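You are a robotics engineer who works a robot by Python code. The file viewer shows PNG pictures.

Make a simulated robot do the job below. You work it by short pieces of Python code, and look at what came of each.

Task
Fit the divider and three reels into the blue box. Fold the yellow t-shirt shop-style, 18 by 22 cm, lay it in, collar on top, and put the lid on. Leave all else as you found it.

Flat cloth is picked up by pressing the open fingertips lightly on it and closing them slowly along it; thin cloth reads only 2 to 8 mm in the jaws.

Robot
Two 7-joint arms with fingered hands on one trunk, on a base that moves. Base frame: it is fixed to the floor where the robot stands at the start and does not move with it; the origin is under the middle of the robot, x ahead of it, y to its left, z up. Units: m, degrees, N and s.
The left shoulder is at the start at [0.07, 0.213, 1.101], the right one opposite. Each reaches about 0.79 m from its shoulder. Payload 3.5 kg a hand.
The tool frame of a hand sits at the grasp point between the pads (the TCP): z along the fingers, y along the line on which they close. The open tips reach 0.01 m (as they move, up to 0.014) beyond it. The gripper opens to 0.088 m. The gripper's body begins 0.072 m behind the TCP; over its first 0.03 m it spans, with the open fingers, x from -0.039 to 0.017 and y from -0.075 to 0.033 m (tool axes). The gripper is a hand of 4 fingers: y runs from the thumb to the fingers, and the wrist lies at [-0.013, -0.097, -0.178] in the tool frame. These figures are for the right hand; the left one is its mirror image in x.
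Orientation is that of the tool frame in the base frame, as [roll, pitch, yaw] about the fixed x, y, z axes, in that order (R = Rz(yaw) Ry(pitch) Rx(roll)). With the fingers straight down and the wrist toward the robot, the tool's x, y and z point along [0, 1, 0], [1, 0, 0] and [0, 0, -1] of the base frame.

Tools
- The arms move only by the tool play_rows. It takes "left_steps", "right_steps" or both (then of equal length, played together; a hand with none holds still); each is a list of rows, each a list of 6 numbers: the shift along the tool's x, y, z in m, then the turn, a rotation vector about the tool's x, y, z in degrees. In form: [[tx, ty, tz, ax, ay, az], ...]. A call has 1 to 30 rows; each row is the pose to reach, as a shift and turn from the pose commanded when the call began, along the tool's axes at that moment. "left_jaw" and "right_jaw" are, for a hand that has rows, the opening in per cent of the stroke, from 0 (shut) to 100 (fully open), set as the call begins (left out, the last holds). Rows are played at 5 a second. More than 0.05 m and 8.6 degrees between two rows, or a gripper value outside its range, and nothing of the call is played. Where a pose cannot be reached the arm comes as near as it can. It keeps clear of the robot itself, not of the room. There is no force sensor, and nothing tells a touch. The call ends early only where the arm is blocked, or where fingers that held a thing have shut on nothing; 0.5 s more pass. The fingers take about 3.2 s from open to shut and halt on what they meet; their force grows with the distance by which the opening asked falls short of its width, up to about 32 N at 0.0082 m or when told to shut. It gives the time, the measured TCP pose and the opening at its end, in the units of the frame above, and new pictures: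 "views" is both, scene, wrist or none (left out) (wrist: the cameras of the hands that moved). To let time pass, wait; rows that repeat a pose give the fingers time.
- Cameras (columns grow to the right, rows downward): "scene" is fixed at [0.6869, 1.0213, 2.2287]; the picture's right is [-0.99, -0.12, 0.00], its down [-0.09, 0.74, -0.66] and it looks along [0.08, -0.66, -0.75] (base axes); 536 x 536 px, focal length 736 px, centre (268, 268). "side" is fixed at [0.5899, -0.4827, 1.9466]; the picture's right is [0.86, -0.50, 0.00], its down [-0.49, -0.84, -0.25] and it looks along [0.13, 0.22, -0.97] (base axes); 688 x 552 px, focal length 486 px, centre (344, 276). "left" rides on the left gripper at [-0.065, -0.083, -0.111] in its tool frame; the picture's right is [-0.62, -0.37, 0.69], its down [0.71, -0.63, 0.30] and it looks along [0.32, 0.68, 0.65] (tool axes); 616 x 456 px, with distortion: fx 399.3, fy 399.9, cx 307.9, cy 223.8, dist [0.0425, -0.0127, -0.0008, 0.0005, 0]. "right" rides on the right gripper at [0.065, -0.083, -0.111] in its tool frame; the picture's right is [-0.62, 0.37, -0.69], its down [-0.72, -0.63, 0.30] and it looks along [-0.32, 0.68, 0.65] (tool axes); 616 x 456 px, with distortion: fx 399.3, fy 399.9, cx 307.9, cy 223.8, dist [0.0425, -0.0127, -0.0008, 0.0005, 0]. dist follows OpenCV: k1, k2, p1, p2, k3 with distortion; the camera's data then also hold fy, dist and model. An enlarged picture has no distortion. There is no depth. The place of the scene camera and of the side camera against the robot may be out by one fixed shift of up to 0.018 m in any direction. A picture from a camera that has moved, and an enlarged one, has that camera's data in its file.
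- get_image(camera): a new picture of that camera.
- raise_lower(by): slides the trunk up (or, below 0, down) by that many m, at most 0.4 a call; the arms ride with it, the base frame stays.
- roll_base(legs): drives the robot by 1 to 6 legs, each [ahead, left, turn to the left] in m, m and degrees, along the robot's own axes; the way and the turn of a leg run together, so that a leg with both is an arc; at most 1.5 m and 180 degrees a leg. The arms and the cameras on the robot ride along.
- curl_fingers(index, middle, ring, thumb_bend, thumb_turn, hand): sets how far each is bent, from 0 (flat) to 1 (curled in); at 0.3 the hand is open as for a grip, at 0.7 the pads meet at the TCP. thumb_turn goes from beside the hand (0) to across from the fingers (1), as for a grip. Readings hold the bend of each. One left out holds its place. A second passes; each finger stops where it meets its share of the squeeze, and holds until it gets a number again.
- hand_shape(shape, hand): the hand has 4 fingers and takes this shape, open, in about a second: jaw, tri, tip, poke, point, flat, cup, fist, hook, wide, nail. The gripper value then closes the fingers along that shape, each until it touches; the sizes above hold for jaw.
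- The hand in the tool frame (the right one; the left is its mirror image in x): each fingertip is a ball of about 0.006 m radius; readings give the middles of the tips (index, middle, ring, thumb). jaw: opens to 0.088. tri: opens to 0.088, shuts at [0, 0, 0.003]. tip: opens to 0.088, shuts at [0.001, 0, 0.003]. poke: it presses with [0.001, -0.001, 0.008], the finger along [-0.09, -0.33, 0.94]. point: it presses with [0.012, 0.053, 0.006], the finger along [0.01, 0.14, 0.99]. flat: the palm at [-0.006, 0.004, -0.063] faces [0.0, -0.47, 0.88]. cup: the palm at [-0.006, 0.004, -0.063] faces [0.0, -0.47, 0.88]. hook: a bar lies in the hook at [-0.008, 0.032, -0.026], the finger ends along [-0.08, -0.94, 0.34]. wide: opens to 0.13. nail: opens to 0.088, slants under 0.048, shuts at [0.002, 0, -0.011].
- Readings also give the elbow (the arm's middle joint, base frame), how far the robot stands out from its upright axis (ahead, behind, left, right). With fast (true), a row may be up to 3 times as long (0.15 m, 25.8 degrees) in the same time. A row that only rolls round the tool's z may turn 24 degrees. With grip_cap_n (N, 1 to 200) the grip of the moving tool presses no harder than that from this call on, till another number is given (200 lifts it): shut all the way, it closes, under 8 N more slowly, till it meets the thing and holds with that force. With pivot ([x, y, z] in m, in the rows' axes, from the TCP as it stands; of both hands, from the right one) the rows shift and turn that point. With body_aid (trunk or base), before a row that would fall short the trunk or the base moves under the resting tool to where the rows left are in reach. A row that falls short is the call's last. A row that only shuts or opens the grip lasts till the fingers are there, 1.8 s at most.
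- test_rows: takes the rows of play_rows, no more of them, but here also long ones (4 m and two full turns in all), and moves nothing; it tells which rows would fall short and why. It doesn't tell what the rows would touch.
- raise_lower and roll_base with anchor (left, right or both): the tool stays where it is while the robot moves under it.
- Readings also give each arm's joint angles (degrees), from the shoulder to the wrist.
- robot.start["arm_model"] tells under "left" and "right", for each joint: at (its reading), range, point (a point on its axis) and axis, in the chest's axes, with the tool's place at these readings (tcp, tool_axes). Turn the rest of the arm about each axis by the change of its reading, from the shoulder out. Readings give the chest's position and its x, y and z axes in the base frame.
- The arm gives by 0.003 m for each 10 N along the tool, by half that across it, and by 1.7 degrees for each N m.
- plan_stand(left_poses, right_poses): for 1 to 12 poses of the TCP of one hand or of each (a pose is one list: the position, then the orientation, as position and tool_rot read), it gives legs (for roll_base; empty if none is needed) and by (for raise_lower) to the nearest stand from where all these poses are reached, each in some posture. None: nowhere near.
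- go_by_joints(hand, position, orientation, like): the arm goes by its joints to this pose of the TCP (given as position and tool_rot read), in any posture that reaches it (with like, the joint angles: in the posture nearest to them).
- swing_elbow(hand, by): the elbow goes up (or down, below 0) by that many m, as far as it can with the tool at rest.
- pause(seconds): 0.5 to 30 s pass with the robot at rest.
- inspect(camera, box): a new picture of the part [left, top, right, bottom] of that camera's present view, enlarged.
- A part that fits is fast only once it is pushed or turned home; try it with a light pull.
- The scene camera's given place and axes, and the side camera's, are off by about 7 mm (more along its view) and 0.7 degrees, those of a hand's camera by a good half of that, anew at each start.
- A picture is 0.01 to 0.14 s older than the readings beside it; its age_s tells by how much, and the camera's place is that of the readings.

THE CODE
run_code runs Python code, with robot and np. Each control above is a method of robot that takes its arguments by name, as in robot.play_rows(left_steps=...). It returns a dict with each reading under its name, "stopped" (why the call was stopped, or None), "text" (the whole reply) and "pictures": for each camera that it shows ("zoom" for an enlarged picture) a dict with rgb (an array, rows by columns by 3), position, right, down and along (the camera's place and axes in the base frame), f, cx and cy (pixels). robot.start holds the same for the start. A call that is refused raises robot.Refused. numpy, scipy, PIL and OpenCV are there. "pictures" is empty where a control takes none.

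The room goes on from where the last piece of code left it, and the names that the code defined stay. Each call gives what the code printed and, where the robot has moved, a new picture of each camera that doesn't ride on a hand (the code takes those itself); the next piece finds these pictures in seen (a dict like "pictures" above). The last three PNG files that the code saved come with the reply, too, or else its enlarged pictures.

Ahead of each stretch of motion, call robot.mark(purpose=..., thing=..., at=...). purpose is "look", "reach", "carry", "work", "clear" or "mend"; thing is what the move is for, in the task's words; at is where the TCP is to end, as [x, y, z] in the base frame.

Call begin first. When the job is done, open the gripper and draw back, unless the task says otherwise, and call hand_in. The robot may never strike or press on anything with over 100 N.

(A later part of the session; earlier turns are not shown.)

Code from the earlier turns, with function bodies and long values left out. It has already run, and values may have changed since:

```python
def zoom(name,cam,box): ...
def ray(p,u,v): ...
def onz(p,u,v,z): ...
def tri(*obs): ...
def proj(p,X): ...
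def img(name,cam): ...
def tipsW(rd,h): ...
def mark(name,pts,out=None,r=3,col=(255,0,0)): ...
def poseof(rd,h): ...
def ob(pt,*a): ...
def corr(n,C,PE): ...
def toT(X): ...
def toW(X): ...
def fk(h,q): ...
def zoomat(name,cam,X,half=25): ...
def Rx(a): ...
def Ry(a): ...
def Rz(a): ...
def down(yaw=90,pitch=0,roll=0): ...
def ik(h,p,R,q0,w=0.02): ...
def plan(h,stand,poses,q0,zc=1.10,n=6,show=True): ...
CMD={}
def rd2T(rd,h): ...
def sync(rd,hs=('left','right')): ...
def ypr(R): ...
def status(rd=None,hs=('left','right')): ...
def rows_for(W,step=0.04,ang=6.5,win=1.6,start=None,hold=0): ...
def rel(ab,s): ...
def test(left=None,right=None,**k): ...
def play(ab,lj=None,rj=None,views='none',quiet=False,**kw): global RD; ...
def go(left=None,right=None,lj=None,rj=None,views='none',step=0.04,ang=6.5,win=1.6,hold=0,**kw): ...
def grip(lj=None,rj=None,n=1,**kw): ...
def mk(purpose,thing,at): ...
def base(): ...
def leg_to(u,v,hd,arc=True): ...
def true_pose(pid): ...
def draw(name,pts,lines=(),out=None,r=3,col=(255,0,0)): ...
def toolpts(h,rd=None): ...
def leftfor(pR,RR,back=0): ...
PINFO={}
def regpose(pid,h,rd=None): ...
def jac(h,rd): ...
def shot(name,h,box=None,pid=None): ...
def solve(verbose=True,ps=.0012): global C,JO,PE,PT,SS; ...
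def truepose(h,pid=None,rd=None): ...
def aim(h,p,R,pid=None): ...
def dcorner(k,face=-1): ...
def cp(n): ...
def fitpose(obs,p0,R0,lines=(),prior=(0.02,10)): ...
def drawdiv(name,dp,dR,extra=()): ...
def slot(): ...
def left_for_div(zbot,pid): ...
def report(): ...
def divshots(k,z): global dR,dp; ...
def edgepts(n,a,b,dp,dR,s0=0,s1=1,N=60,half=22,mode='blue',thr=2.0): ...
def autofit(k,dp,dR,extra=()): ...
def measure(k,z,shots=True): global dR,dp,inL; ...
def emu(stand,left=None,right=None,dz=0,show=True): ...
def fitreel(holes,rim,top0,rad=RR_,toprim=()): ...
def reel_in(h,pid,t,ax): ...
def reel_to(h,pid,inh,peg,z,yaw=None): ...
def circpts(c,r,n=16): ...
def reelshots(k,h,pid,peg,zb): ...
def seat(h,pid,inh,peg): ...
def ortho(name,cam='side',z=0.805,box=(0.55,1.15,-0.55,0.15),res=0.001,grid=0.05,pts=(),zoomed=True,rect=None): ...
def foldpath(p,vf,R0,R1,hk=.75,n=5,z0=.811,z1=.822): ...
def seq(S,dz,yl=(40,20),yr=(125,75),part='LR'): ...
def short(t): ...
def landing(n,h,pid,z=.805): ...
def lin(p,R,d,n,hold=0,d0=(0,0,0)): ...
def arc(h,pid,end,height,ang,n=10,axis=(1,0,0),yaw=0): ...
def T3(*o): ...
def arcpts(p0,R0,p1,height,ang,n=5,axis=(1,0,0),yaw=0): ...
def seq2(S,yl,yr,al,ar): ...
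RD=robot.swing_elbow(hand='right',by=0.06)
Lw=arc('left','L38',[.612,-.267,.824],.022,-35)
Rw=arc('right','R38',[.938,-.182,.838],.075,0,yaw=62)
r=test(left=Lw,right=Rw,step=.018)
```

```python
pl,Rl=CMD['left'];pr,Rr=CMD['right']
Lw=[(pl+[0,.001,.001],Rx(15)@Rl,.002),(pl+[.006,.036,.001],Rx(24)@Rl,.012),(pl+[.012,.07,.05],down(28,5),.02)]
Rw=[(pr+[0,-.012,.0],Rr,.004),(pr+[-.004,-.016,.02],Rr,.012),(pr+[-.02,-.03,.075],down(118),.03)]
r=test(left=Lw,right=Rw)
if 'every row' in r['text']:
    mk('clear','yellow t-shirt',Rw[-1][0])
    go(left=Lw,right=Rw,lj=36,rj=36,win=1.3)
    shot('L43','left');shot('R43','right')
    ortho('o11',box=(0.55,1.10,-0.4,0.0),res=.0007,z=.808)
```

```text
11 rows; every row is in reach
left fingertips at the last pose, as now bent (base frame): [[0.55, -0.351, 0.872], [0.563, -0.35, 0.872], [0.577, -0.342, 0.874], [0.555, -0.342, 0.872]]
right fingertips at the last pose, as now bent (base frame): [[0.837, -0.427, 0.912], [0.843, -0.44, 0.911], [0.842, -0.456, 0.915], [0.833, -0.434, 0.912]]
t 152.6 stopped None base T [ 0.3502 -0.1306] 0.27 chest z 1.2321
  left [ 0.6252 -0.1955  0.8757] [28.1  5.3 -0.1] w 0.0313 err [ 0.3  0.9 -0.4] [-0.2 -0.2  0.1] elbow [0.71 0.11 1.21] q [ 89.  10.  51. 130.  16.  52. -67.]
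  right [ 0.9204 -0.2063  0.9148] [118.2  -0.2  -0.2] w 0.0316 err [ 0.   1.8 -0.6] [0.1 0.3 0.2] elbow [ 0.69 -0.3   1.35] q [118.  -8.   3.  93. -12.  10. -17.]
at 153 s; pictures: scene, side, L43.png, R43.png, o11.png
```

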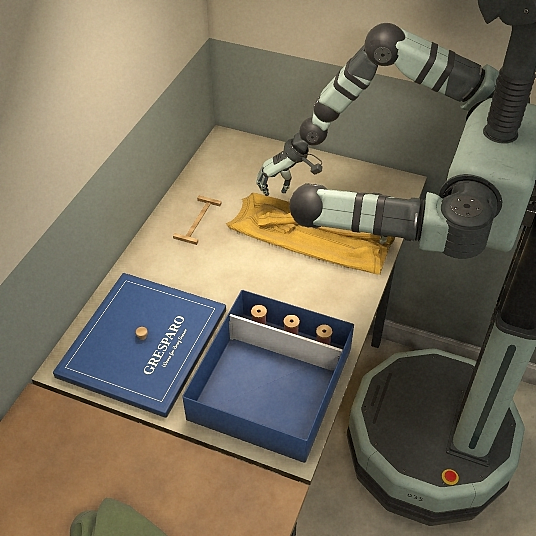

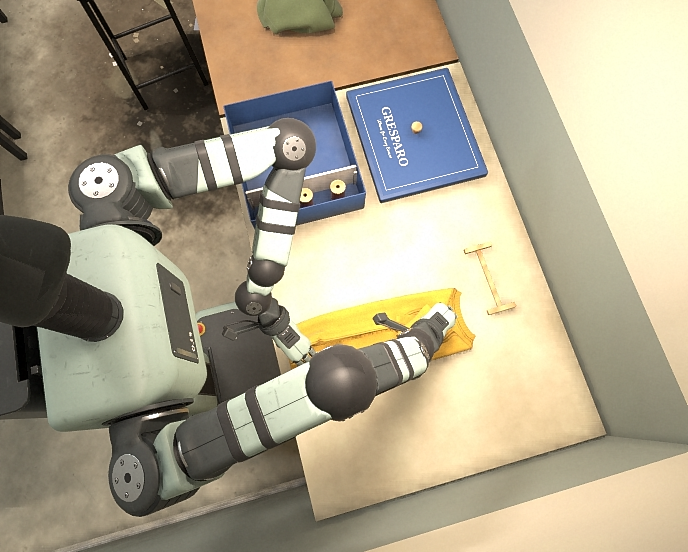

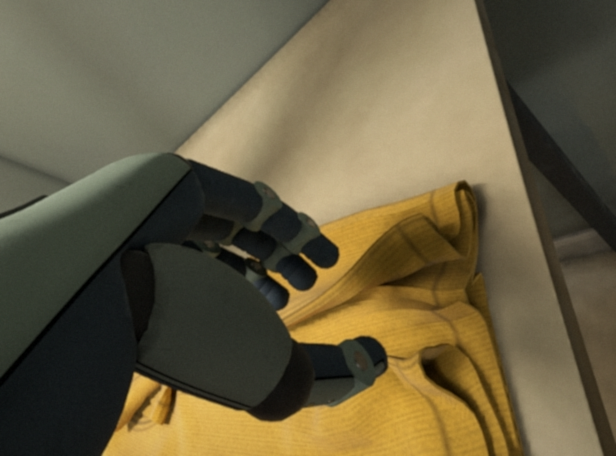

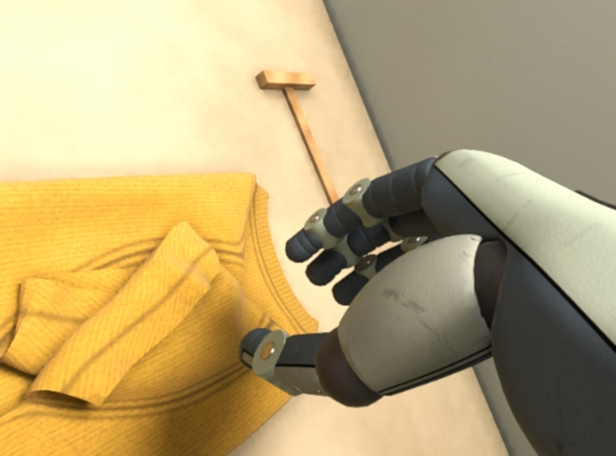

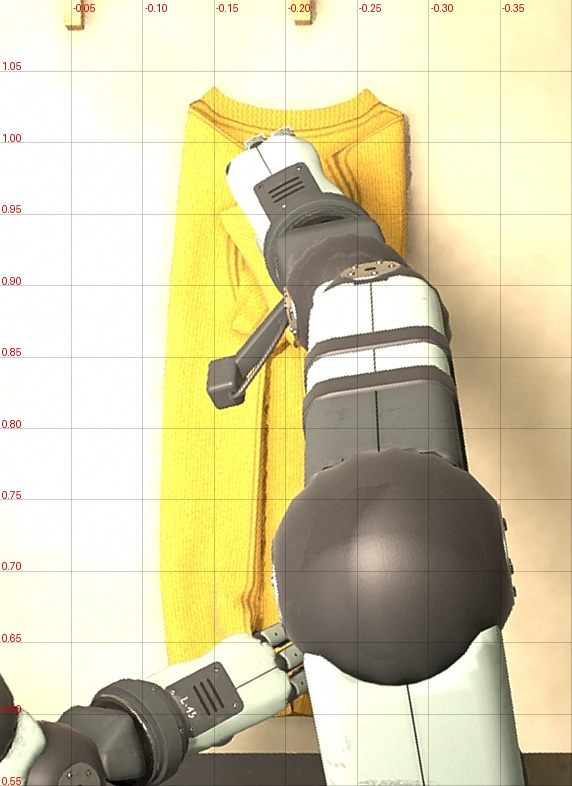

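```python
shot('L43a','left',[270,150,560,456],'L43')
zoomat('c43','scene',toW([.64,-.22,.82]),45)
def seq3(S,dz,yl,yr,pit):
    c=toT(RD['chest position']);M=Rz(S[2]-base()[2]);o=np.array([c[0],c[1],0])
    st=lambda h:(np.array([S[0],S[1],dz])+M@(CMD[h][0]-o),M@CMD[h][1])
    gl=np.array([.615,-.138,.812]);gr=np.array([.615,-.272,.812])
    L=[st('left'),(gl+[0,0,.05],down(yl)),(gl+[0,0,.03],down(yl)),(gl,down(yl))]+arcpts(gl,down(yl),[.995,-.138,.84],.13,pit,axis=(0,1,0),n=6)
    R=[st('right'),(gr+[.1,0,.08],down(yr)),(gr+[0,0,.03],down(yr)),(gr,down(yr))]+arcpts(gr,down(yr),[.995,-.272,.84],.13,pit,axis=(0,1,0),n=6)
    return L,R
for S in[(0.35,-0.03,-15),(0.38,-0.03,-15),(0.37,-0.05,-8),(0.37,-0.02,-25),(0.38,-0.07,0)]:
    for yl,yr,pit in[(45,115,0),(45,115,12)]:
        print(S,yl,yr,pit,short(emu(S,*seq3(S,0,yl,yr,pit),show=False)))
```

```text
(0.35, -0.03, -15) 45 115 0 right hand would fall short: row 10 (row 10: the arm is stretched; short by 0.009 m and 0.0 degrees
(0.35, -0.03, -15) 45 115 12 right hand would fall short: row 10 (row 10: the arm is stretched; short by 0.054 m and 2.0 degrees
(0.38, -0.03, -15) 45 115 0 left hand would fall short: row 7, 8, 9, 10 (row 7: joint 3, 7 at its end (1 is at the shoulder); short by 0.05 m and 0.0 degrees
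(0.38, -0.03, -15) 45 115 12 left hand would fall short: row 7, 8, 9, 10 (row 7: joint 3, 7 at its end (1 is at the shoulder); short by 0.075 m and 2.0 degrees
right hand would fall short: row 10 (row 10: the arm is stretched; short by 0.013 m and 0.0 degrees
(0.37, -0.05, -8) 45 115 0 every row is in reach
(0.37, -0.05, -8) 45 115 12 every row is in reach
(0.37, -0.02, -25) 45 115 0 left hand would fall short: row 7, 8, 9, 10 (row 7: joint 3, 7 at its end (1 is at the shoulder); short by 0.056 m and 0.0 degrees
right hand would fall short: row 10 (row 10: the arm is stretched; short by 0.038 m and 0.0 degrees
(0.37, -0.02, -25) 45 115 12 left hand would fall short: row 7, 8, 9, 10 (row 7: joint 3, 7 at its end (1 is at the shoulder); short by 0.079 m and 2.0 degrees
right hand would fall short: row 9, 10 (row 9: the arm is stretched; short by 0.01 m and 0.0 degrees
(0.38, -0.07, 0) 45 115 0 right hand would fall short: row 3, 5, 6, 7 (row 3: joint 4 at its end (1 is at the shoulder); short by 0.063 m and 0.0 degrees
(0.38, -0.07, 0) 45 115 12 left hand would fall short: row 10 (row 10: the arm is stretched; short by 0.011 m and 0.0 degrees
right hand would fall short: row 3, 5, 6, 7 (row 3: joint 4 at its end (1 is at the shoulder); short by 0.063 m and 0.0 degrees
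at 153 s; pictures: scene, side, L43a.png, c43.png
```

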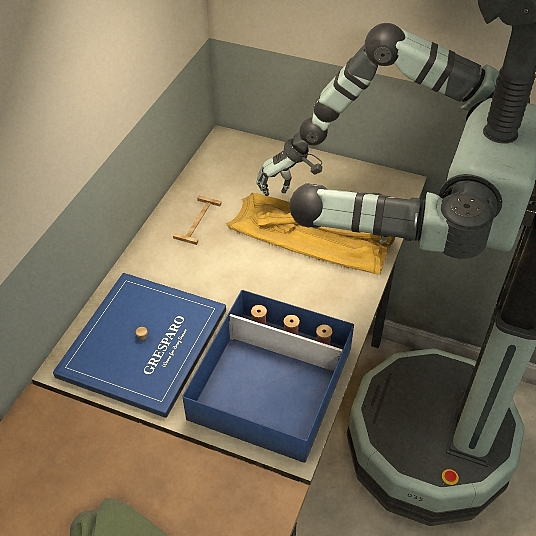

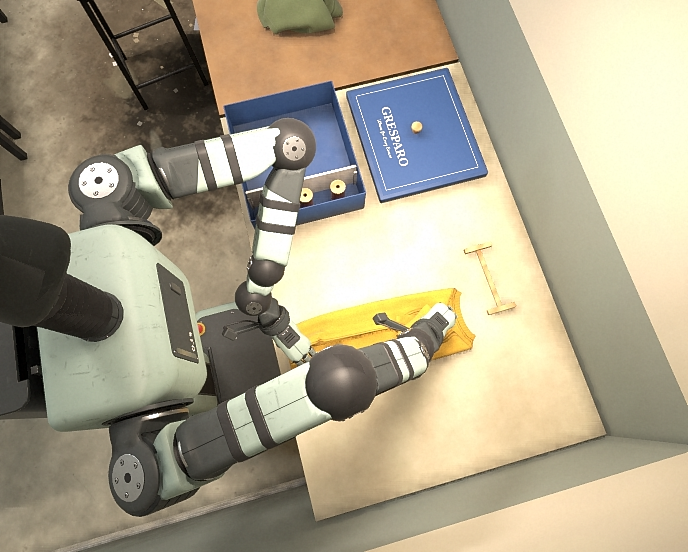

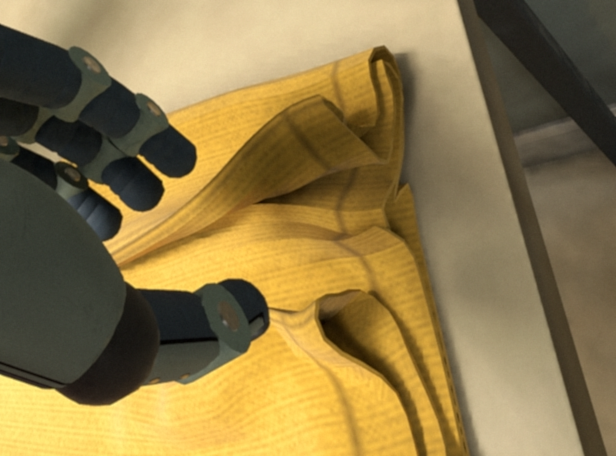

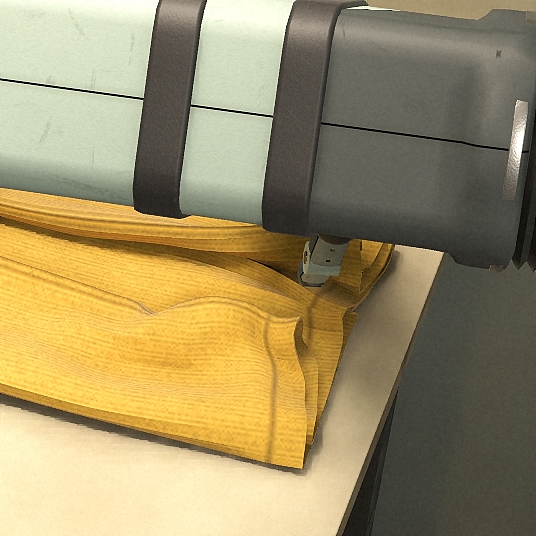

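```python
for S in[(0.37,-0.05,-8),(0.27,-0.06,-8)]:
    L,R=seq3(S,0,45,115,10);print(S)
    n=10 if S[0]>.3 else 7
    plan('right',S,R[:n],RD['right_joint angles'],zc=1.232,n=3)
    plan('left',S,L[:n],RD['left_joint angles'],zc=1.232,n=3)
```

```text
(0.37, -0.05, -8)
right [ 0.9198 -0.2089  0.9154] q [118.  -8.   3.  93. -13.  10. -17.] err 0.000 elbow [ 0.68 -0.27  1.35] wrist [ 0.8  -0.27  1.16]
right [ 0.715 -0.272  0.892] q [119.  12.  -9. 134. -37.  36. -64.] err 0.000 elbow [ 0.66 -0.37  1.35] wrist [ 0.63 -0.37  1.13]
right [ 0.615 -0.272  0.842] q [  94.   35.   -7.  140.  -60.   44. -113.] err 0.000 elbow [ 0.62 -0.47  1.22] wrist [ 0.51 -0.39  1.05]
right [ 0.615 -0.272  0.812] q [  88.   34.   -4.  134.  -60.   44. -111.] err 0.000 elbow [ 0.62 -0.47  1.2 ] wrist [ 0.51 -0.39  1.02]
right [ 0.6405 -0.272   0.8789] q [100.  -2. -31. 141. -81.  41. -86.] err 0.012 elbow [ 0.7  -0.31  1.26] wrist [ 0.56 -0.39  1.1 ]
right [ 0.71   -0.272   0.9316] q [119. -20. -35. 137. -68.  31. -52.] err 0.006 elbow [ 0.68 -0.22  1.35] wrist [ 0.64 -0.36  1.18]
right [ 0.805 -0.272  0.956] q [126. -20. -28. 117. -51.  16. -27.] err 0.000 elbow [ 0.66 -0.22  1.38] wrist [ 0.72 -0.34  1.21]
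right [ 0.9    -0.272   0.9456] q [118. -16. -27.  90. -45.   3. -11.] err 0.000 elbow [ 0.68 -0.24  1.34] wrist [ 0.81 -0.34  1.2 ]
right [ 0.9695 -0.272   0.9031] q [102.  -9. -24.  59. -40. -10.  -3.] err 0.000 elbow [ 0.7  -0.27  1.27] wrist [ 0.87 -0.35  1.15]
right [ 0.995 -0.272  0.84 ] q [ 83.  -1. -13.  26. -33. -27.  -3.] err 0.000 elbow [ 0.69 -0.31  1.17] wrist [ 0.89 -0.35  1.07]
left [ 0.6292 -0.1549  0.8761] q [ 89.   9.  52. 129.  17.  51. -65.] err 0.000 elbow [0.76 0.14 1.21] wrist [ 0.65 -0.02  1.09]
left [ 0.615 -0.138  0.862] q [ 85. -14.  59. 127.  80.  57.  19.] err 0.000 elbow [0.73 0.02 1.19] wrist [ 0.56 -0.09  1.11]
left [ 0.615 -0.138  0.842] q [ 83. -13.  56. 124.  74.  60.  13.] err 0.000 elbow [0.73 0.03 1.18] wrist [ 0.57 -0.09  1.09]
left [ 0.615 -0.138  0.812] q [ 81. -12.  49. 120.  60.  63.   2.] err 0.000 elbow [0.73 0.03 1.17] wrist [ 0.58 -0.08  1.05]
left [ 0.6405 -0.138   0.8789] q [ 92.  -6.  60. 128.  65.  52.   5.] err 0.000 elbow [0.75 0.05 1.23] wrist [ 0.6  -0.08  1.13]
left [ 0.71   -0.138   0.9316] q [100.   9.  66. 126.  54.  37. -17.] err 0.000 elbow [0.76 0.13 1.27] wrist [ 0.67 -0.05  1.18]
left [ 0.805 -0.138  0.956] q [102.  18.  67. 110.  46.  20. -38.] err 0.000 elbow [0.76 0.18 1.28] wrist [ 0.76 -0.03  1.2 ]
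left [ 0.9    -0.138   0.9456] q [ 99.  15.  65.  86.  39.   5. -53.] err 0.000 elbow [0.76 0.17 1.27] wrist [ 0.84 -0.03  1.19]
left [ 0.9695 -0.138   0.9031] q [ 91.   6.  61.  57.  34. -10. -63.] err 0.000 elbow [0.76 0.12 1.23] wrist [ 0.9  -0.04  1.15]
left [ 0.995 -0.138  0.84 ] q [ 79.  -7.  49.  24.  26. -27. -65.] err 0.000 elbow [0.74 0.06 1.16] wrist [ 0.92 -0.05  1.08]
(0.27, -0.06, -8)
right [ 0.8198 -0.2189  0.9154] q [118.  -8.   3.  93. -13.  10. -17.] err 0.000 elbow [ 0.58 -0.28  1.35] wrist [ 0.7  -0.28  1.16]
right [ 0.715 -0.272  0.892] q [119.   1.  -5. 114. -27.  24. -40.] err 0.000 elbow [ 0.57 -0.33  1.35] wrist [ 0.62 -0.35  1.14]
right [ 0.615 -0.272  0.842] q [108.   8.  -8. 127. -40.  41. -63.] err 0.000 elbow [ 0.58 -0.36  1.29] wrist [ 0.54 -0.37  1.08]
right [ 0.615 -0.272  0.812] q [101.   9.  -7. 121. -40.  42. -63.] err 0.000 elbow [ 0.59 -0.37  1.26] wrist [ 0.54 -0.37  1.05]
right [ 0.6405 -0.272   0.8789] q [118.   4.  -8. 127. -33.  34. -52.] err 0.000 elbow [ 0.57 -0.34  1.34] wrist [ 0.56 -0.36  1.12]
right [ 0.71   -0.272   0.9316] q [128.  -1.  -6. 117. -26.  16. -36.] err 0.000 elbow [ 0.56 -0.31  1.39] wrist [ 0.62 -0.35  1.18]
right [ 0.805 -0.272  0.956] q [124.  -2.  -4.  93. -23.  -3. -25.] err 0.000 elbow [ 0.57 -0.31  1.37] wrist [ 0.7  -0.34  1.2 ]
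left [ 0.5292 -0.1649  0.8761] q [ 89.   9.  52. 129.  17.  51. -65.] err 0.000 elbow [0.66 0.13 1.21] wrist [ 0.55 -0.03  1.09]
left [ 0.615 -0.138  0.862] q [ 90.  10.  57. 120.  42.  49. -32.] err 0.000 elbow [0.66 0.13 1.22] wrist [ 0.58 -0.05  1.11]
left [ 0.615 -0.138  0.842] q [ 88.  10.  54. 118.  36.  50. -37.] err 0.000 elbow [0.66 0.13 1.2 ] wrist [ 0.58 -0.04  1.08]
left [ 0.615 -0.138  0.812] q [ 84.   9.  50. 114.  27.  51. -43.] err 0.000 elbow [0.66 0.13 1.19] wrist [ 0.59 -0.04  1.05]
left [ 0.6405 -0.138   0.8789] q [ 95.  12.  57. 119.  39.  41. -34.] err 0.000 elbow [0.66 0.14 1.24] wrist [ 0.61 -0.04  1.12]
left [ 0.71   -0.138   0.9316] q [102.  18.  61. 111.  39.  24. -40.] err 0.000 elbow [0.66 0.17 1.28] wrist [ 0.66 -0.03  1.18]
left [ 0.805 -0.138  0.956] q [103.  16.  61.  89.  36.   5. -52.] err 0.000 elbow [0.66 0.16 1.28] wrist [ 0.74 -0.03  1.2 ]
at 153 s; pictures: none, as the robot has not moved
```

```python
mk('reach','yellow t-shirt',[.615,-.272,.812])
RD=robot.roll_base(legs=[leg_to(0.268,-0.065,0)]);sync(RD);status()
ortho('o12',box=(0.55,1.10,-0.4,0.0),res=.0007,z=.808)
Lw=[([.585,-.132,.872],down(38)),([.612,-.135,.862],down(48),.02)];Rw=[([.72,-.24,.90],down(118)),([.612,-.275,.862],down(122),.03)]
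c=toT(RD['chest position']);S=(c[0],c[1],base()[2])
plan('right',S,Rw,RD['right_joint angles'],zc=c[2],n=3)
r=test(left=Lw,right=Rw)
```

```text
t 154.4 stopped None base T [ 0.2649 -0.0635] -0.13 chest z 1.2322
  left [ 0.5424 -0.1307  0.8751] [27.7  5.1  0. ] w 0.0313 err [0. 0. 0.] [0. 0. 0.] elbow [0.63 0.17 1.21] q [ 89.  10.  51. 130.  16.  51. -66.]
  right [ 0.8382 -0.1434  0.9151] [118.   -0.2  -0.1] w 0.0316 err [0. 0. 0.] [0. 0. 0.] elbow [ 0.61 -0.23  1.35] q [118.  -8.   3.  93. -12.  10. -17.]
right [ 0.72 -0.24  0.9 ] q [122.   5.  -8. 121. -28.  28. -42.] err 0.000 elbow [ 0.6  -0.3   1.36] wrist [ 0.63 -0.33  1.14]
Traceback (most recent call last):
  File "code92", line 7, in <module>
    plan('right',S,Rw,RD['right_joint angles'],zc=c[2],n=3)
    ~~~~^^^^^^^^^^^^^^^^^^^^^^^^^^^^^^^^^^^^^^^^^^^^^^^^^^^
  File "code14", line 20, in plan
    for p,R in poses:
        ^^^
ValueError: too many values to unpack (expected 2)
at 154 s; pictures: scene, side, o12.png
```

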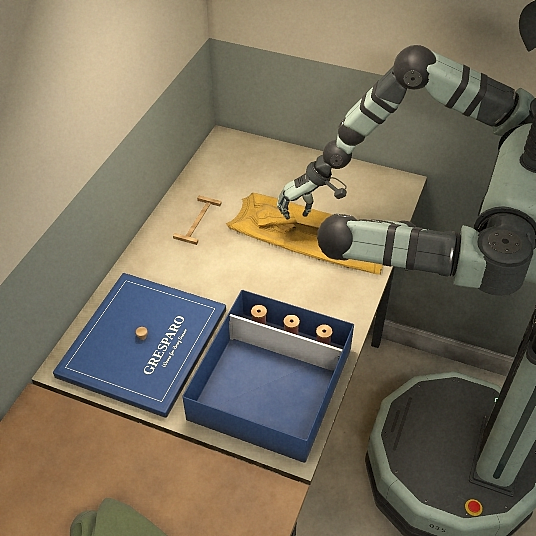

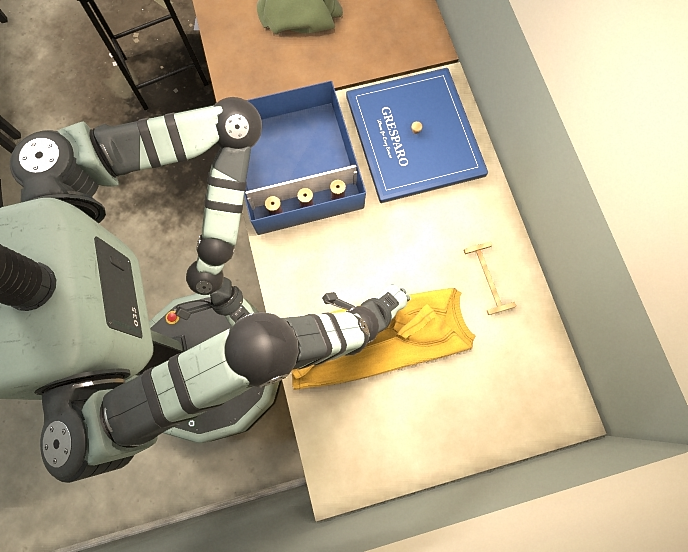

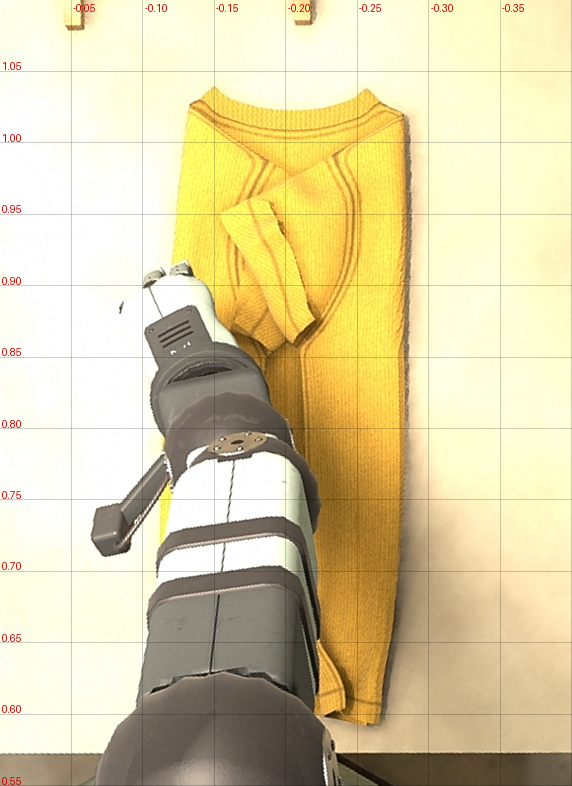

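```python
gl=np.array([.621,-.139,.85]);gr=np.array([.622,-.251,.85])
Lw=[([.59,-.133,.872],down(45)),(gl,down(58),.02)];Rw=[([.72,-.23,.895],down(112)),(gr,down(108),.03)]
plan('right',S,[w[:2] for w in Rw],RD['right_joint angles'],zc=c[2],n=3);plan('left',S,[w[:2] for w in Lw],RD['left_joint angles'],zc=c[2],n=3)
r=test(left=Lw,right=Rw)
if 'every row' in r['text']:
    go(left=Lw,right=Rw,lj=40,rj=40,step=.035)
    print(RD['left_fingertips'],RD['right_fingertips'])
    shot('L44','left');shot('R44','right')
    ortho('o13',box=(0.55,1.10,-0.4,0.0),res=.0007,z=.808)
```

```text
right [ 0.72  -0.23   0.895] q [121.   1.  -5. 121. -21.  33. -31.] err 0.000 elbow [ 0.6  -0.29  1.36] wrist [ 0.63 -0.3   1.14]
right [ 0.622 -0.251  0.85 ] q [107.  12.  -8. 133. -39.  53. -56.] err 0.000 elbow [ 0.62 -0.34  1.29] wrist [ 0.55 -0.34  1.08]
left [ 0.59  -0.133  0.872] q [ 90.   3.  60. 121.  45.  48. -30.] err 0.000 elbow [0.64 0.14 1.22] wrist [ 0.56 -0.04  1.12]
left [ 0.621 -0.139  0.85 ] q [ 86.  -1.  61. 111.  53.  50. -17.] err 0.000 elbow [0.63 0.12 1.2 ] wrist [ 0.57 -0.07  1.1 ]
9 rows; every row is in reach
left fingertips at the last pose, as now bent (base frame): [[0.577, -0.312, 0.846], [0.587, -0.303, 0.847], [0.597, -0.293, 0.85], [0.55, -0.277, 0.848]]
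right fingertips at the last pose, as now bent (base frame): [[0.56, -0.394, 0.845], [0.56, -0.408, 0.846], [0.561, -0.422, 0.849], [0.516, -0.402, 0.847]]
t 156.9 stopped None base T [ 0.265  -0.0636] -0.13 chest z 1.2321
  left [ 0.6216 -0.1397  0.8499] [57.9 -0.1 -0.3] w 0.034 err [ 0.6 -0.7 -0.1] [ 0.3 -0.1 -0.1] elbow [0.63 0.11 1.2 ] q [ 86.  -2.  61. 112.  54.  50. -16.]
  right [ 0.622  -0.2515  0.8501] [107.9   0.   -0.3] w 0.034 err [-0.  -0.5  0.1] [ 0.3  0.1 -0.1] elbow [ 0.62 -0.34  1.29] q [108.  12.  -8. 134. -39.  53. -57.]
[[-0.0046, 0.0238, 0.004], [0.0085, 0.0224, 0.0035], [0.0233, 0.0247, 0.0008], [0.0002, -0.0236, 0.0019]] [[0.0044, 0.0222, 0.0034], [-0.0093, 0.0228, 0.0022], [-0.0224, 0.024, -0.0001], [0.0004, -0.0246, 0.0021]]
at 157 s; pictures: scene, side, L44.png, R44.png, o13.png
```

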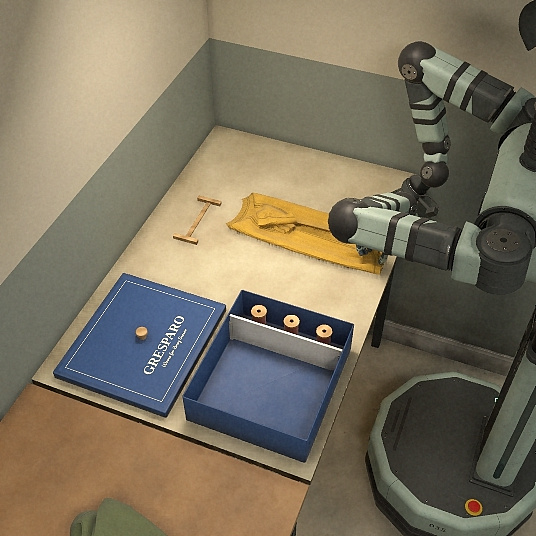

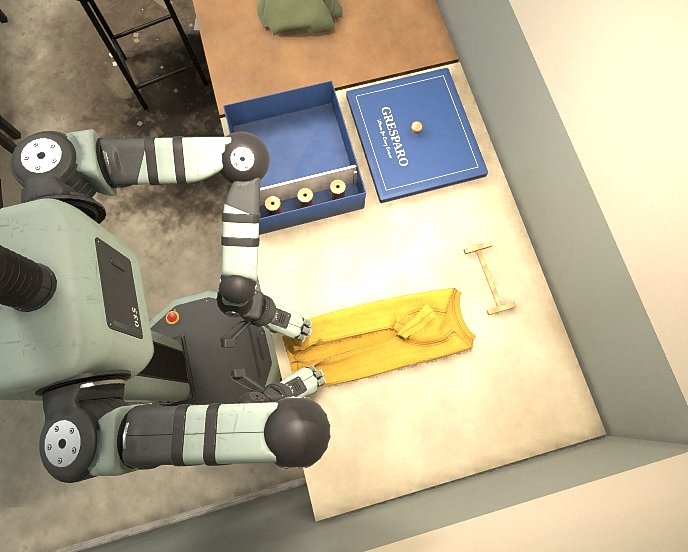

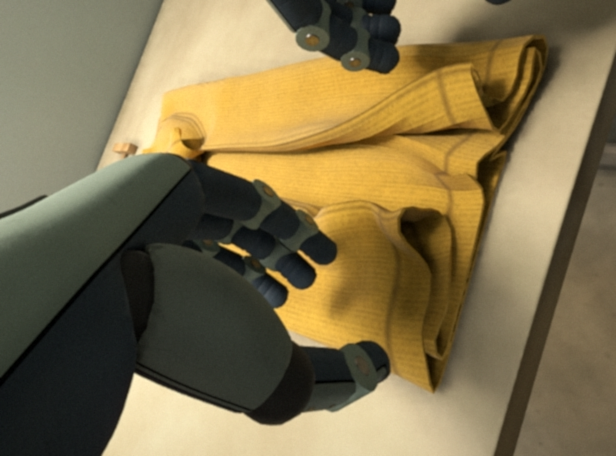

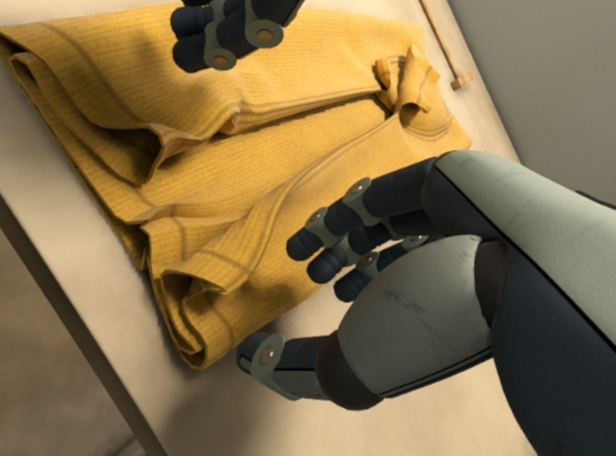

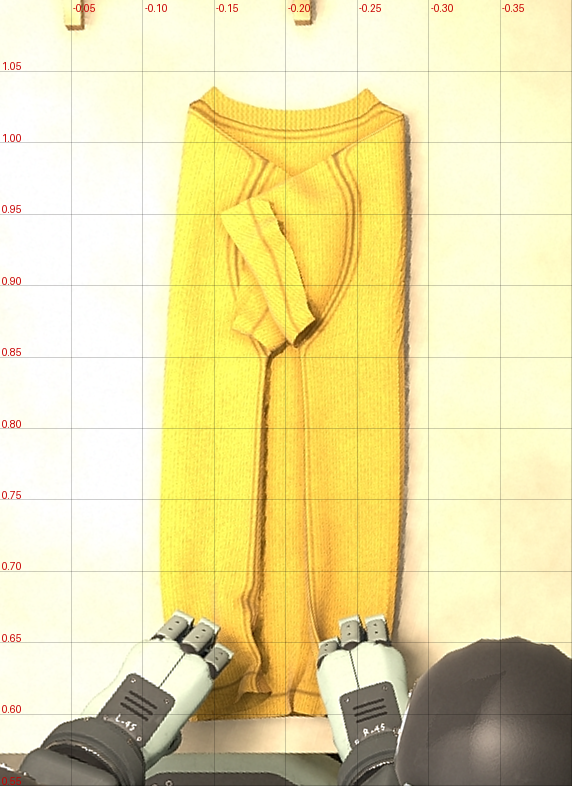

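```python
for h,pid in(('left','L44'),('right','R44')):
    PE[pid]=PINFO[pid][1]@JO[h];tp,tR=truepose(h,pid);print(h,tp,ypr(tR));print(tp+np.array(RD[h+'_fingertips'])@tR.T)
print(T3(('L44',435,391),('R44',1,30)),T3(('L44',542,37),('R44',198,367)))
landing('L44','left','L44',.808);landing('R44','right','R44',.808)
```

```text
left [ 0.6215 -0.1401  0.848 ] [57.9  0.3 -0.6]
[[ 0.6393 -0.1567  0.8441]
 [ 0.645  -0.1448  0.8447]
 [ 0.6548 -0.1335  0.8476]
 [ 0.6016 -0.1274  0.846 ]]
right [ 0.6204 -0.2545  0.849 ] [107.3  -0.1  -0. ]
[[ 0.6403 -0.2437  0.8456]
 [ 0.6449 -0.2566  0.8468]
 [ 0.65   -0.2688  0.8491]
 [ 0.5968 -0.2614  0.847 ]]
(array([ 0.5983, -0.1214,  0.8062]), [0.002, 0.002]) (array([ 0.5929, -0.2615,  0.8155]), [0.0003, 0.0003])
at 157 s; pictures: L44.png, R44.png
```

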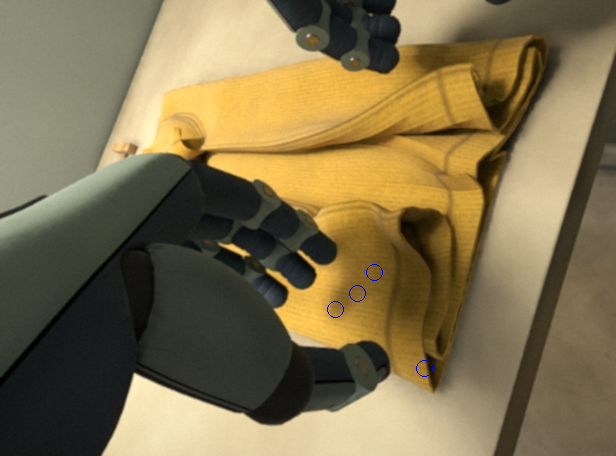

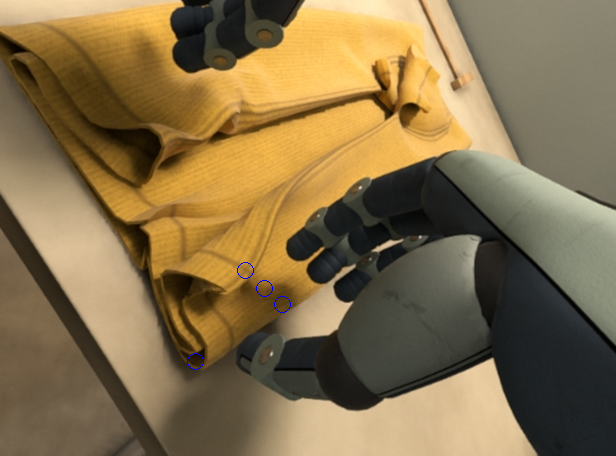

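```python
a=aim('left',[.628,-.141,.8138],down(58,0.8),'L44');b=aim('right',[.625,-.2505,.8138],down(108,0.5),'R44')
mk('reach','yellow t-shirt',b[0])
e0={h:(rd2T(RD,h)[0]-CMD[h][0])[2] for h in CMD}
go(left=[(a[0]+[0,0,.016],a[1],.012),(*a,.005)],right=[(b[0]+[0,0,.016],b[1],.012),(*b,.005)],win=1.2)
press={h:(rd2T(RD,h)[0]-CMD[h][0])[2]-e0[h] for h in CMD};print(press)
shot('L45','left');shot('R45','right')
```

```text
t 158.8 stopped None base T [ 0.265  -0.0636] -0.13 chest z 1.2322
  left [ 0.6275 -0.1411  0.8165] [58.3  0.7  0.3] w 0.034 err [-0.  -1.2  0.7] [ 0.2 -0.3  0.2] elbow [0.63 0.11 1.18] q [ 84.  -2.  55. 107.  42.  52. -24.]
  right [ 0.627  -0.2467  0.8158] [108.8   0.6   0. ] w 0.0345 err [0.4 0.4 1. ] [ 0. -0.  0.] elbow [ 0.63 -0.34  1.26] q [100.  11.  -6. 127. -40.  55. -57.]
{'left': np.float64(0.0007935663039139174), 'right': np.float64(0.0009298182740492544)}
at 159 s; pictures: scene, side, L45.png, R45.png
```

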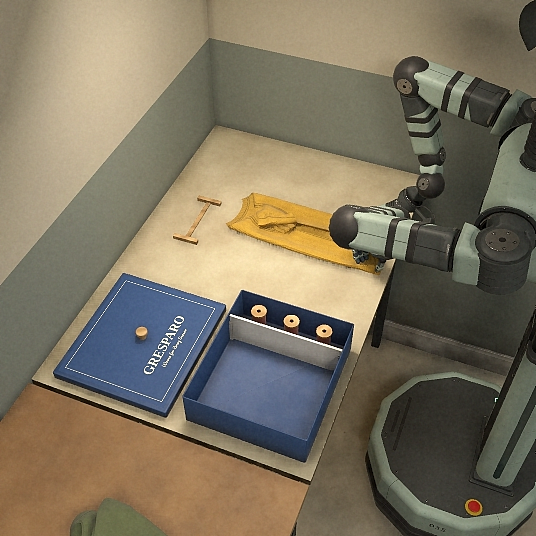

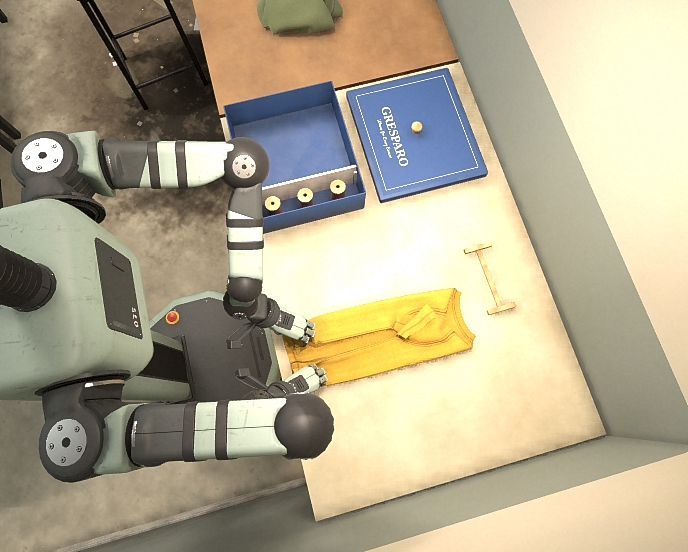

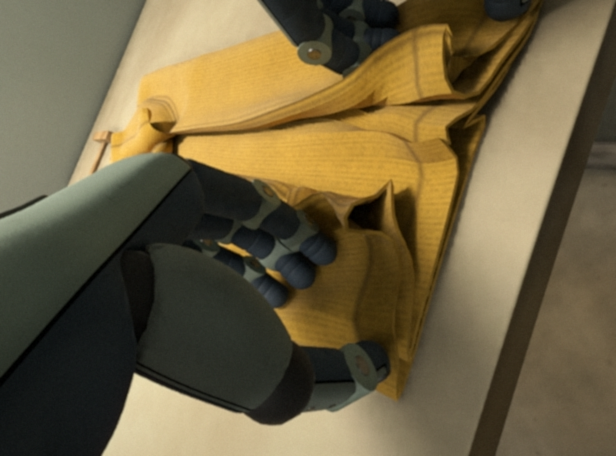

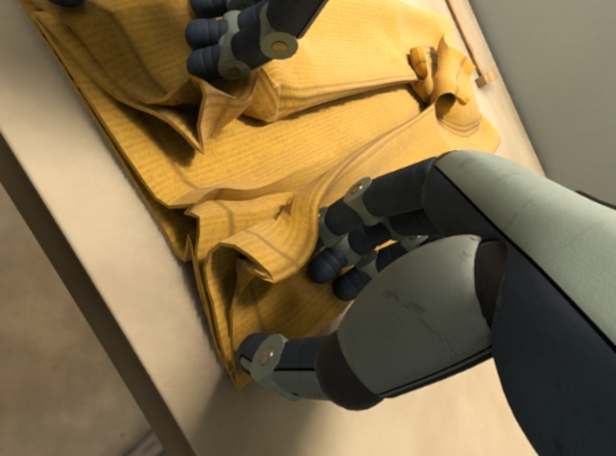

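```python
mk('work','yellow t-shirt',CMD['right'][0])
for h in CMD: pass
play({h:[(CMD[h][0]+[0,0,-.0005],CMD[h][1])]*8 for h in CMD},lj=0,rj=0)
print(RD['left_fingertips'],RD['right_fingertips'])
shot('L46','left');shot('R46','right')
ortho('o14',box=(0.55,1.10,-0.4,0.0),res=.0007,z=.808)
```

```text
t 162.6 stopped None base T [ 0.265  -0.0636] -0.13 chest z 1.2324
  left [ 0.6279 -0.1413  0.8166] [58.3  0.7  0.4] w 0.0 err [ 0.5 -1.4  1.3] [ 0.1 -0.3  0.2] elbow [0.63 0.11 1.18] q [ 84.  -2.  54. 107.  42.  51. -25.]
  right [ 0.6265 -0.2468  0.8159] [108.8   0.6  -0.1] w 0.0 err [-0.1  0.2  1.6] [0.1 0.  0. ] elbow [ 0.63 -0.34  1.26] q [100.  11.  -6. 127. -40.  55. -57.]
[[-0.0056, 0.0029, 0.0046], [0.0095, 0.0031, 0.0036], [0.0231, -0.0009, 0.0006], [-0.0003, -0.0089, 0.004]] [[0.0058, 0.0042, 0.0037], [-0.0105, 0.0038, 0.0035], [-0.0233, -0.0011, -0.0001], [-0.0007, -0.0069, 0.003]]
at 163 s; pictures: scene, side, L46.png, R46.png, o14.png
```

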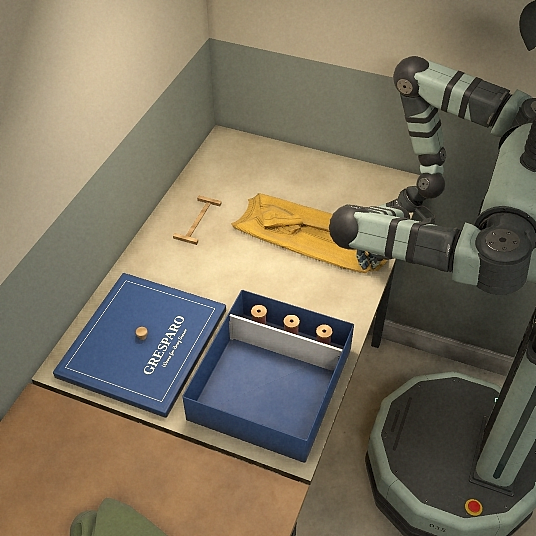

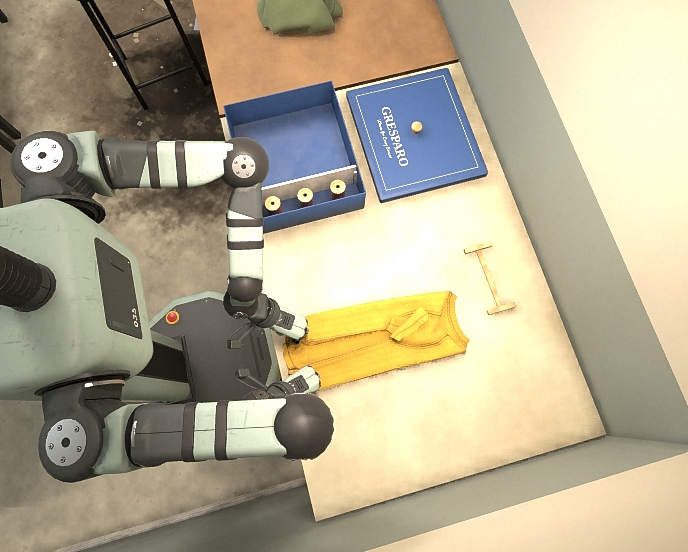

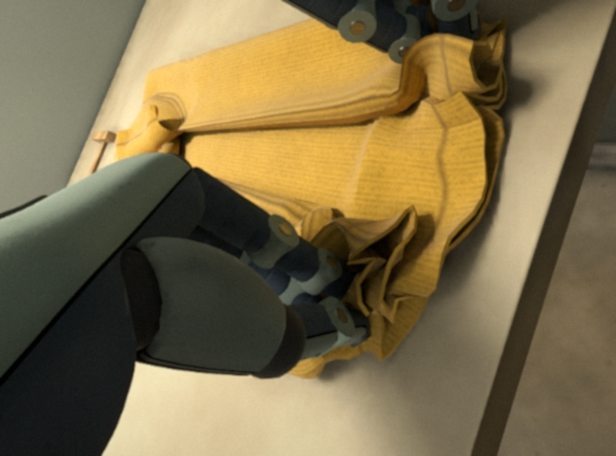

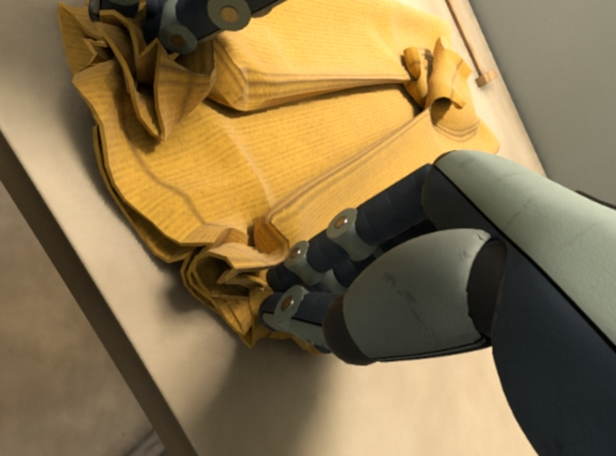

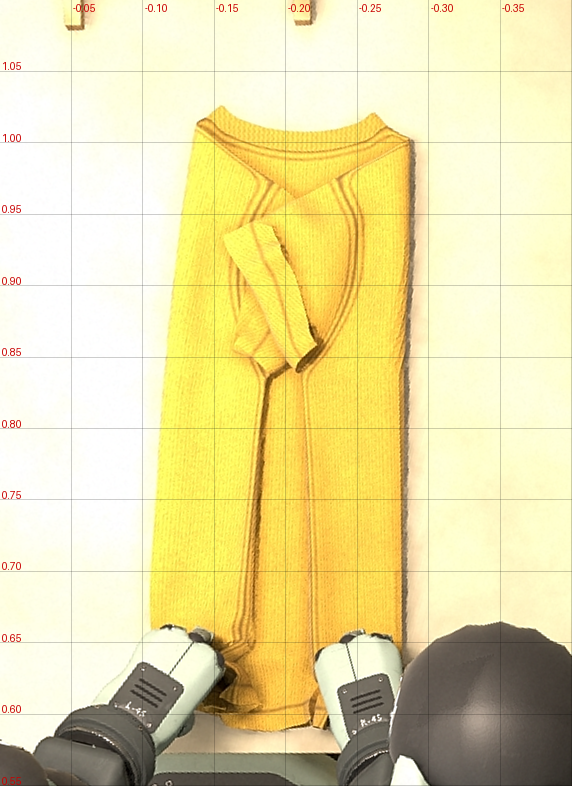

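```python
pl,Rl=CMD['left'];pr,Rr=CMD['right']
def ph1(p,R,dv): return [(p+[.006,0,.02],Ry(2)@R,.012),(p+[.035,dv*.6,.068],Ry(7)@R,.02),(p+[.088,dv,.11],Ry(12)@R,.022)]
L1,R1=ph1(pl,Rl,.001),ph1(pr,Rr,-.005)
r=test(left=L1,right=R1)
c=toT(RD['chest position']);d=np.array([.185,-.012,0]);S=(c[0]+d[0],c[1]+d[1],base()[2])
for pit in(35,28):
    L=[(L1[-1][0]+d,L1[-1][1]),([.945,-.152,.895],Ry(24)@Rl),([.967,-.152,.845],Ry(pit)@Rl),([1.0,-.152,.845],Ry(pit-15)@Rl)]
    R=[(R1[-1][0]+d,R1[-1][1]),([.945,-.264,.895],Ry(24)@Rr),([.967,-.264,.845],Ry(pit)@Rr),([1.0,-.264,.845],Ry(pit-15)@Rr)]
    emu(S,L,R)
plan('right',S,R,[120,0,-6,120,-25,10,-40],zc=c[2],n=3);plan('left',S,L,[100,10,60,105,45,15,-30],zc=c[2],n=3)
```

```text
10 rows; every row is in reach
left fingertips at the last pose, as now bent (base frame): [[0.654, -0.323, 0.922], [0.665, -0.312, 0.92], [0.672, -0.3, 0.922], [0.65, -0.31, 0.923]]
right fingertips at the last pose, as now bent (base frame): [[0.63, -0.419, 0.919], [0.631, -0.435, 0.918], [0.627, -0.448, 0.922], [0.62, -0.425, 0.922]]
(np.float64(0.4552695953095308), np.float64(-0.0773853641973677), np.float64(-0.13000000000000078)) every row is in reach
(np.float64(0.4552695953095308), np.float64(-0.0773853641973677), np.float64(-0.13000000000000078)) every row is in reach
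right [ 0.8996 -0.264   0.9243] q [129.   1.  -7. 119. -19.  13. -22.] err 0.000 elbow [ 0.77 -0.3   1.4 ] wrist [ 0.84 -0.32  1.19]
right [ 0.945 -0.264  0.895] q [119.   1.  -6.  96. -17. -11. -15.] err 0.000 elbow [ 0.79 -0.3   1.35] wrist [ 0.91 -0.32  1.16]
right [ 0.967 -0.264  0.845] q [107.   2.  -5.  80. -16. -19. -13.] err 0.000 elbow [ 0.81 -0.3   1.29] wrist [ 0.94 -0.32  1.11]
right [ 1.    -0.264  0.845] q [107.   2.  -5.  85. -16.  -0. -16.] err 0.000 elbow [ 0.81 -0.3   1.29] wrist [ 0.92 -0.32  1.1 ]
left [ 0.9005 -0.1509  0.9253] q [101.   5.  64.  97.  44.  13. -29.] err 0.000 elbow [0.82 0.14 1.28] wrist [ 0.85 -0.06  1.18]
left [ 0.945 -0.152  0.895] q [ 94.  -0.  61.  71.  42. -10. -40.] err 0.000 elbow [0.82 0.11 1.24] wrist [ 0.92 -0.07  1.15]
left [ 0.967 -0.152  0.845] q [ 86.  -8.  55.  49.  39. -22. -46.] err 0.000 elbow [0.81 0.07 1.2 ] wrist [ 0.95 -0.07  1.1 ]
left [ 1.    -0.152  0.845] q [ 88.  -5.  54.  58.  33.  -4. -46.] err 0.000 elbow [0.81 0.09 1.2 ] wrist [ 0.94 -0.07  1.1 ]
at 163 s; pictures: scene, side
```

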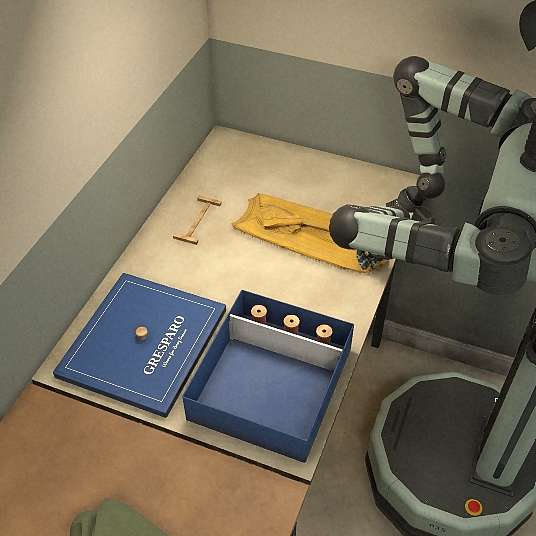

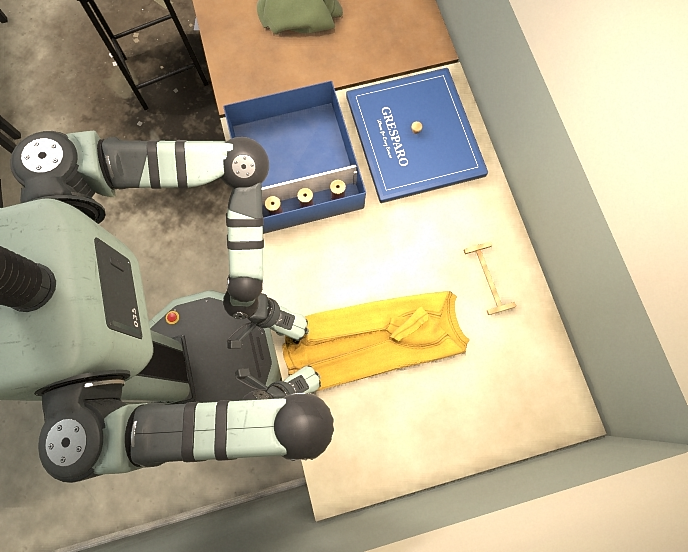

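```python
mk('work','yellow t-shirt',[.967,-.264,.845])
go(left=L1,right=R1)
shot('L47','left');shot('R47','right')
zoomat('c47','scene',toW([.8,-.2,.85]),95)
```

```text
t 165.7 stopped None base T [ 0.265  -0.0636] -0.13 chest z 1.2315
  left [ 0.7158 -0.1402  0.9253] [58.7 -9.9  6.6] w 0.0 err [ 0.3 -1.3 -0. ] [ 0.4 -0.  -0.1] elbow [0.63 0.16 1.26] q [ 98.   7.  69.  97.  49.  15. -31.]
  right [ 0.7145 -0.2517  0.9226] [108.  -10.8  -3.9] w 0.0 err [-0.1  0.3 -1.7] [ 0.1  0.  -0.4] elbow [ 0.58 -0.29  1.4 ] q [130.   2.  -6. 120. -17.  13. -23.]
at 166 s; pictures: scene, side, L47.png, R47.png, c47.png
```

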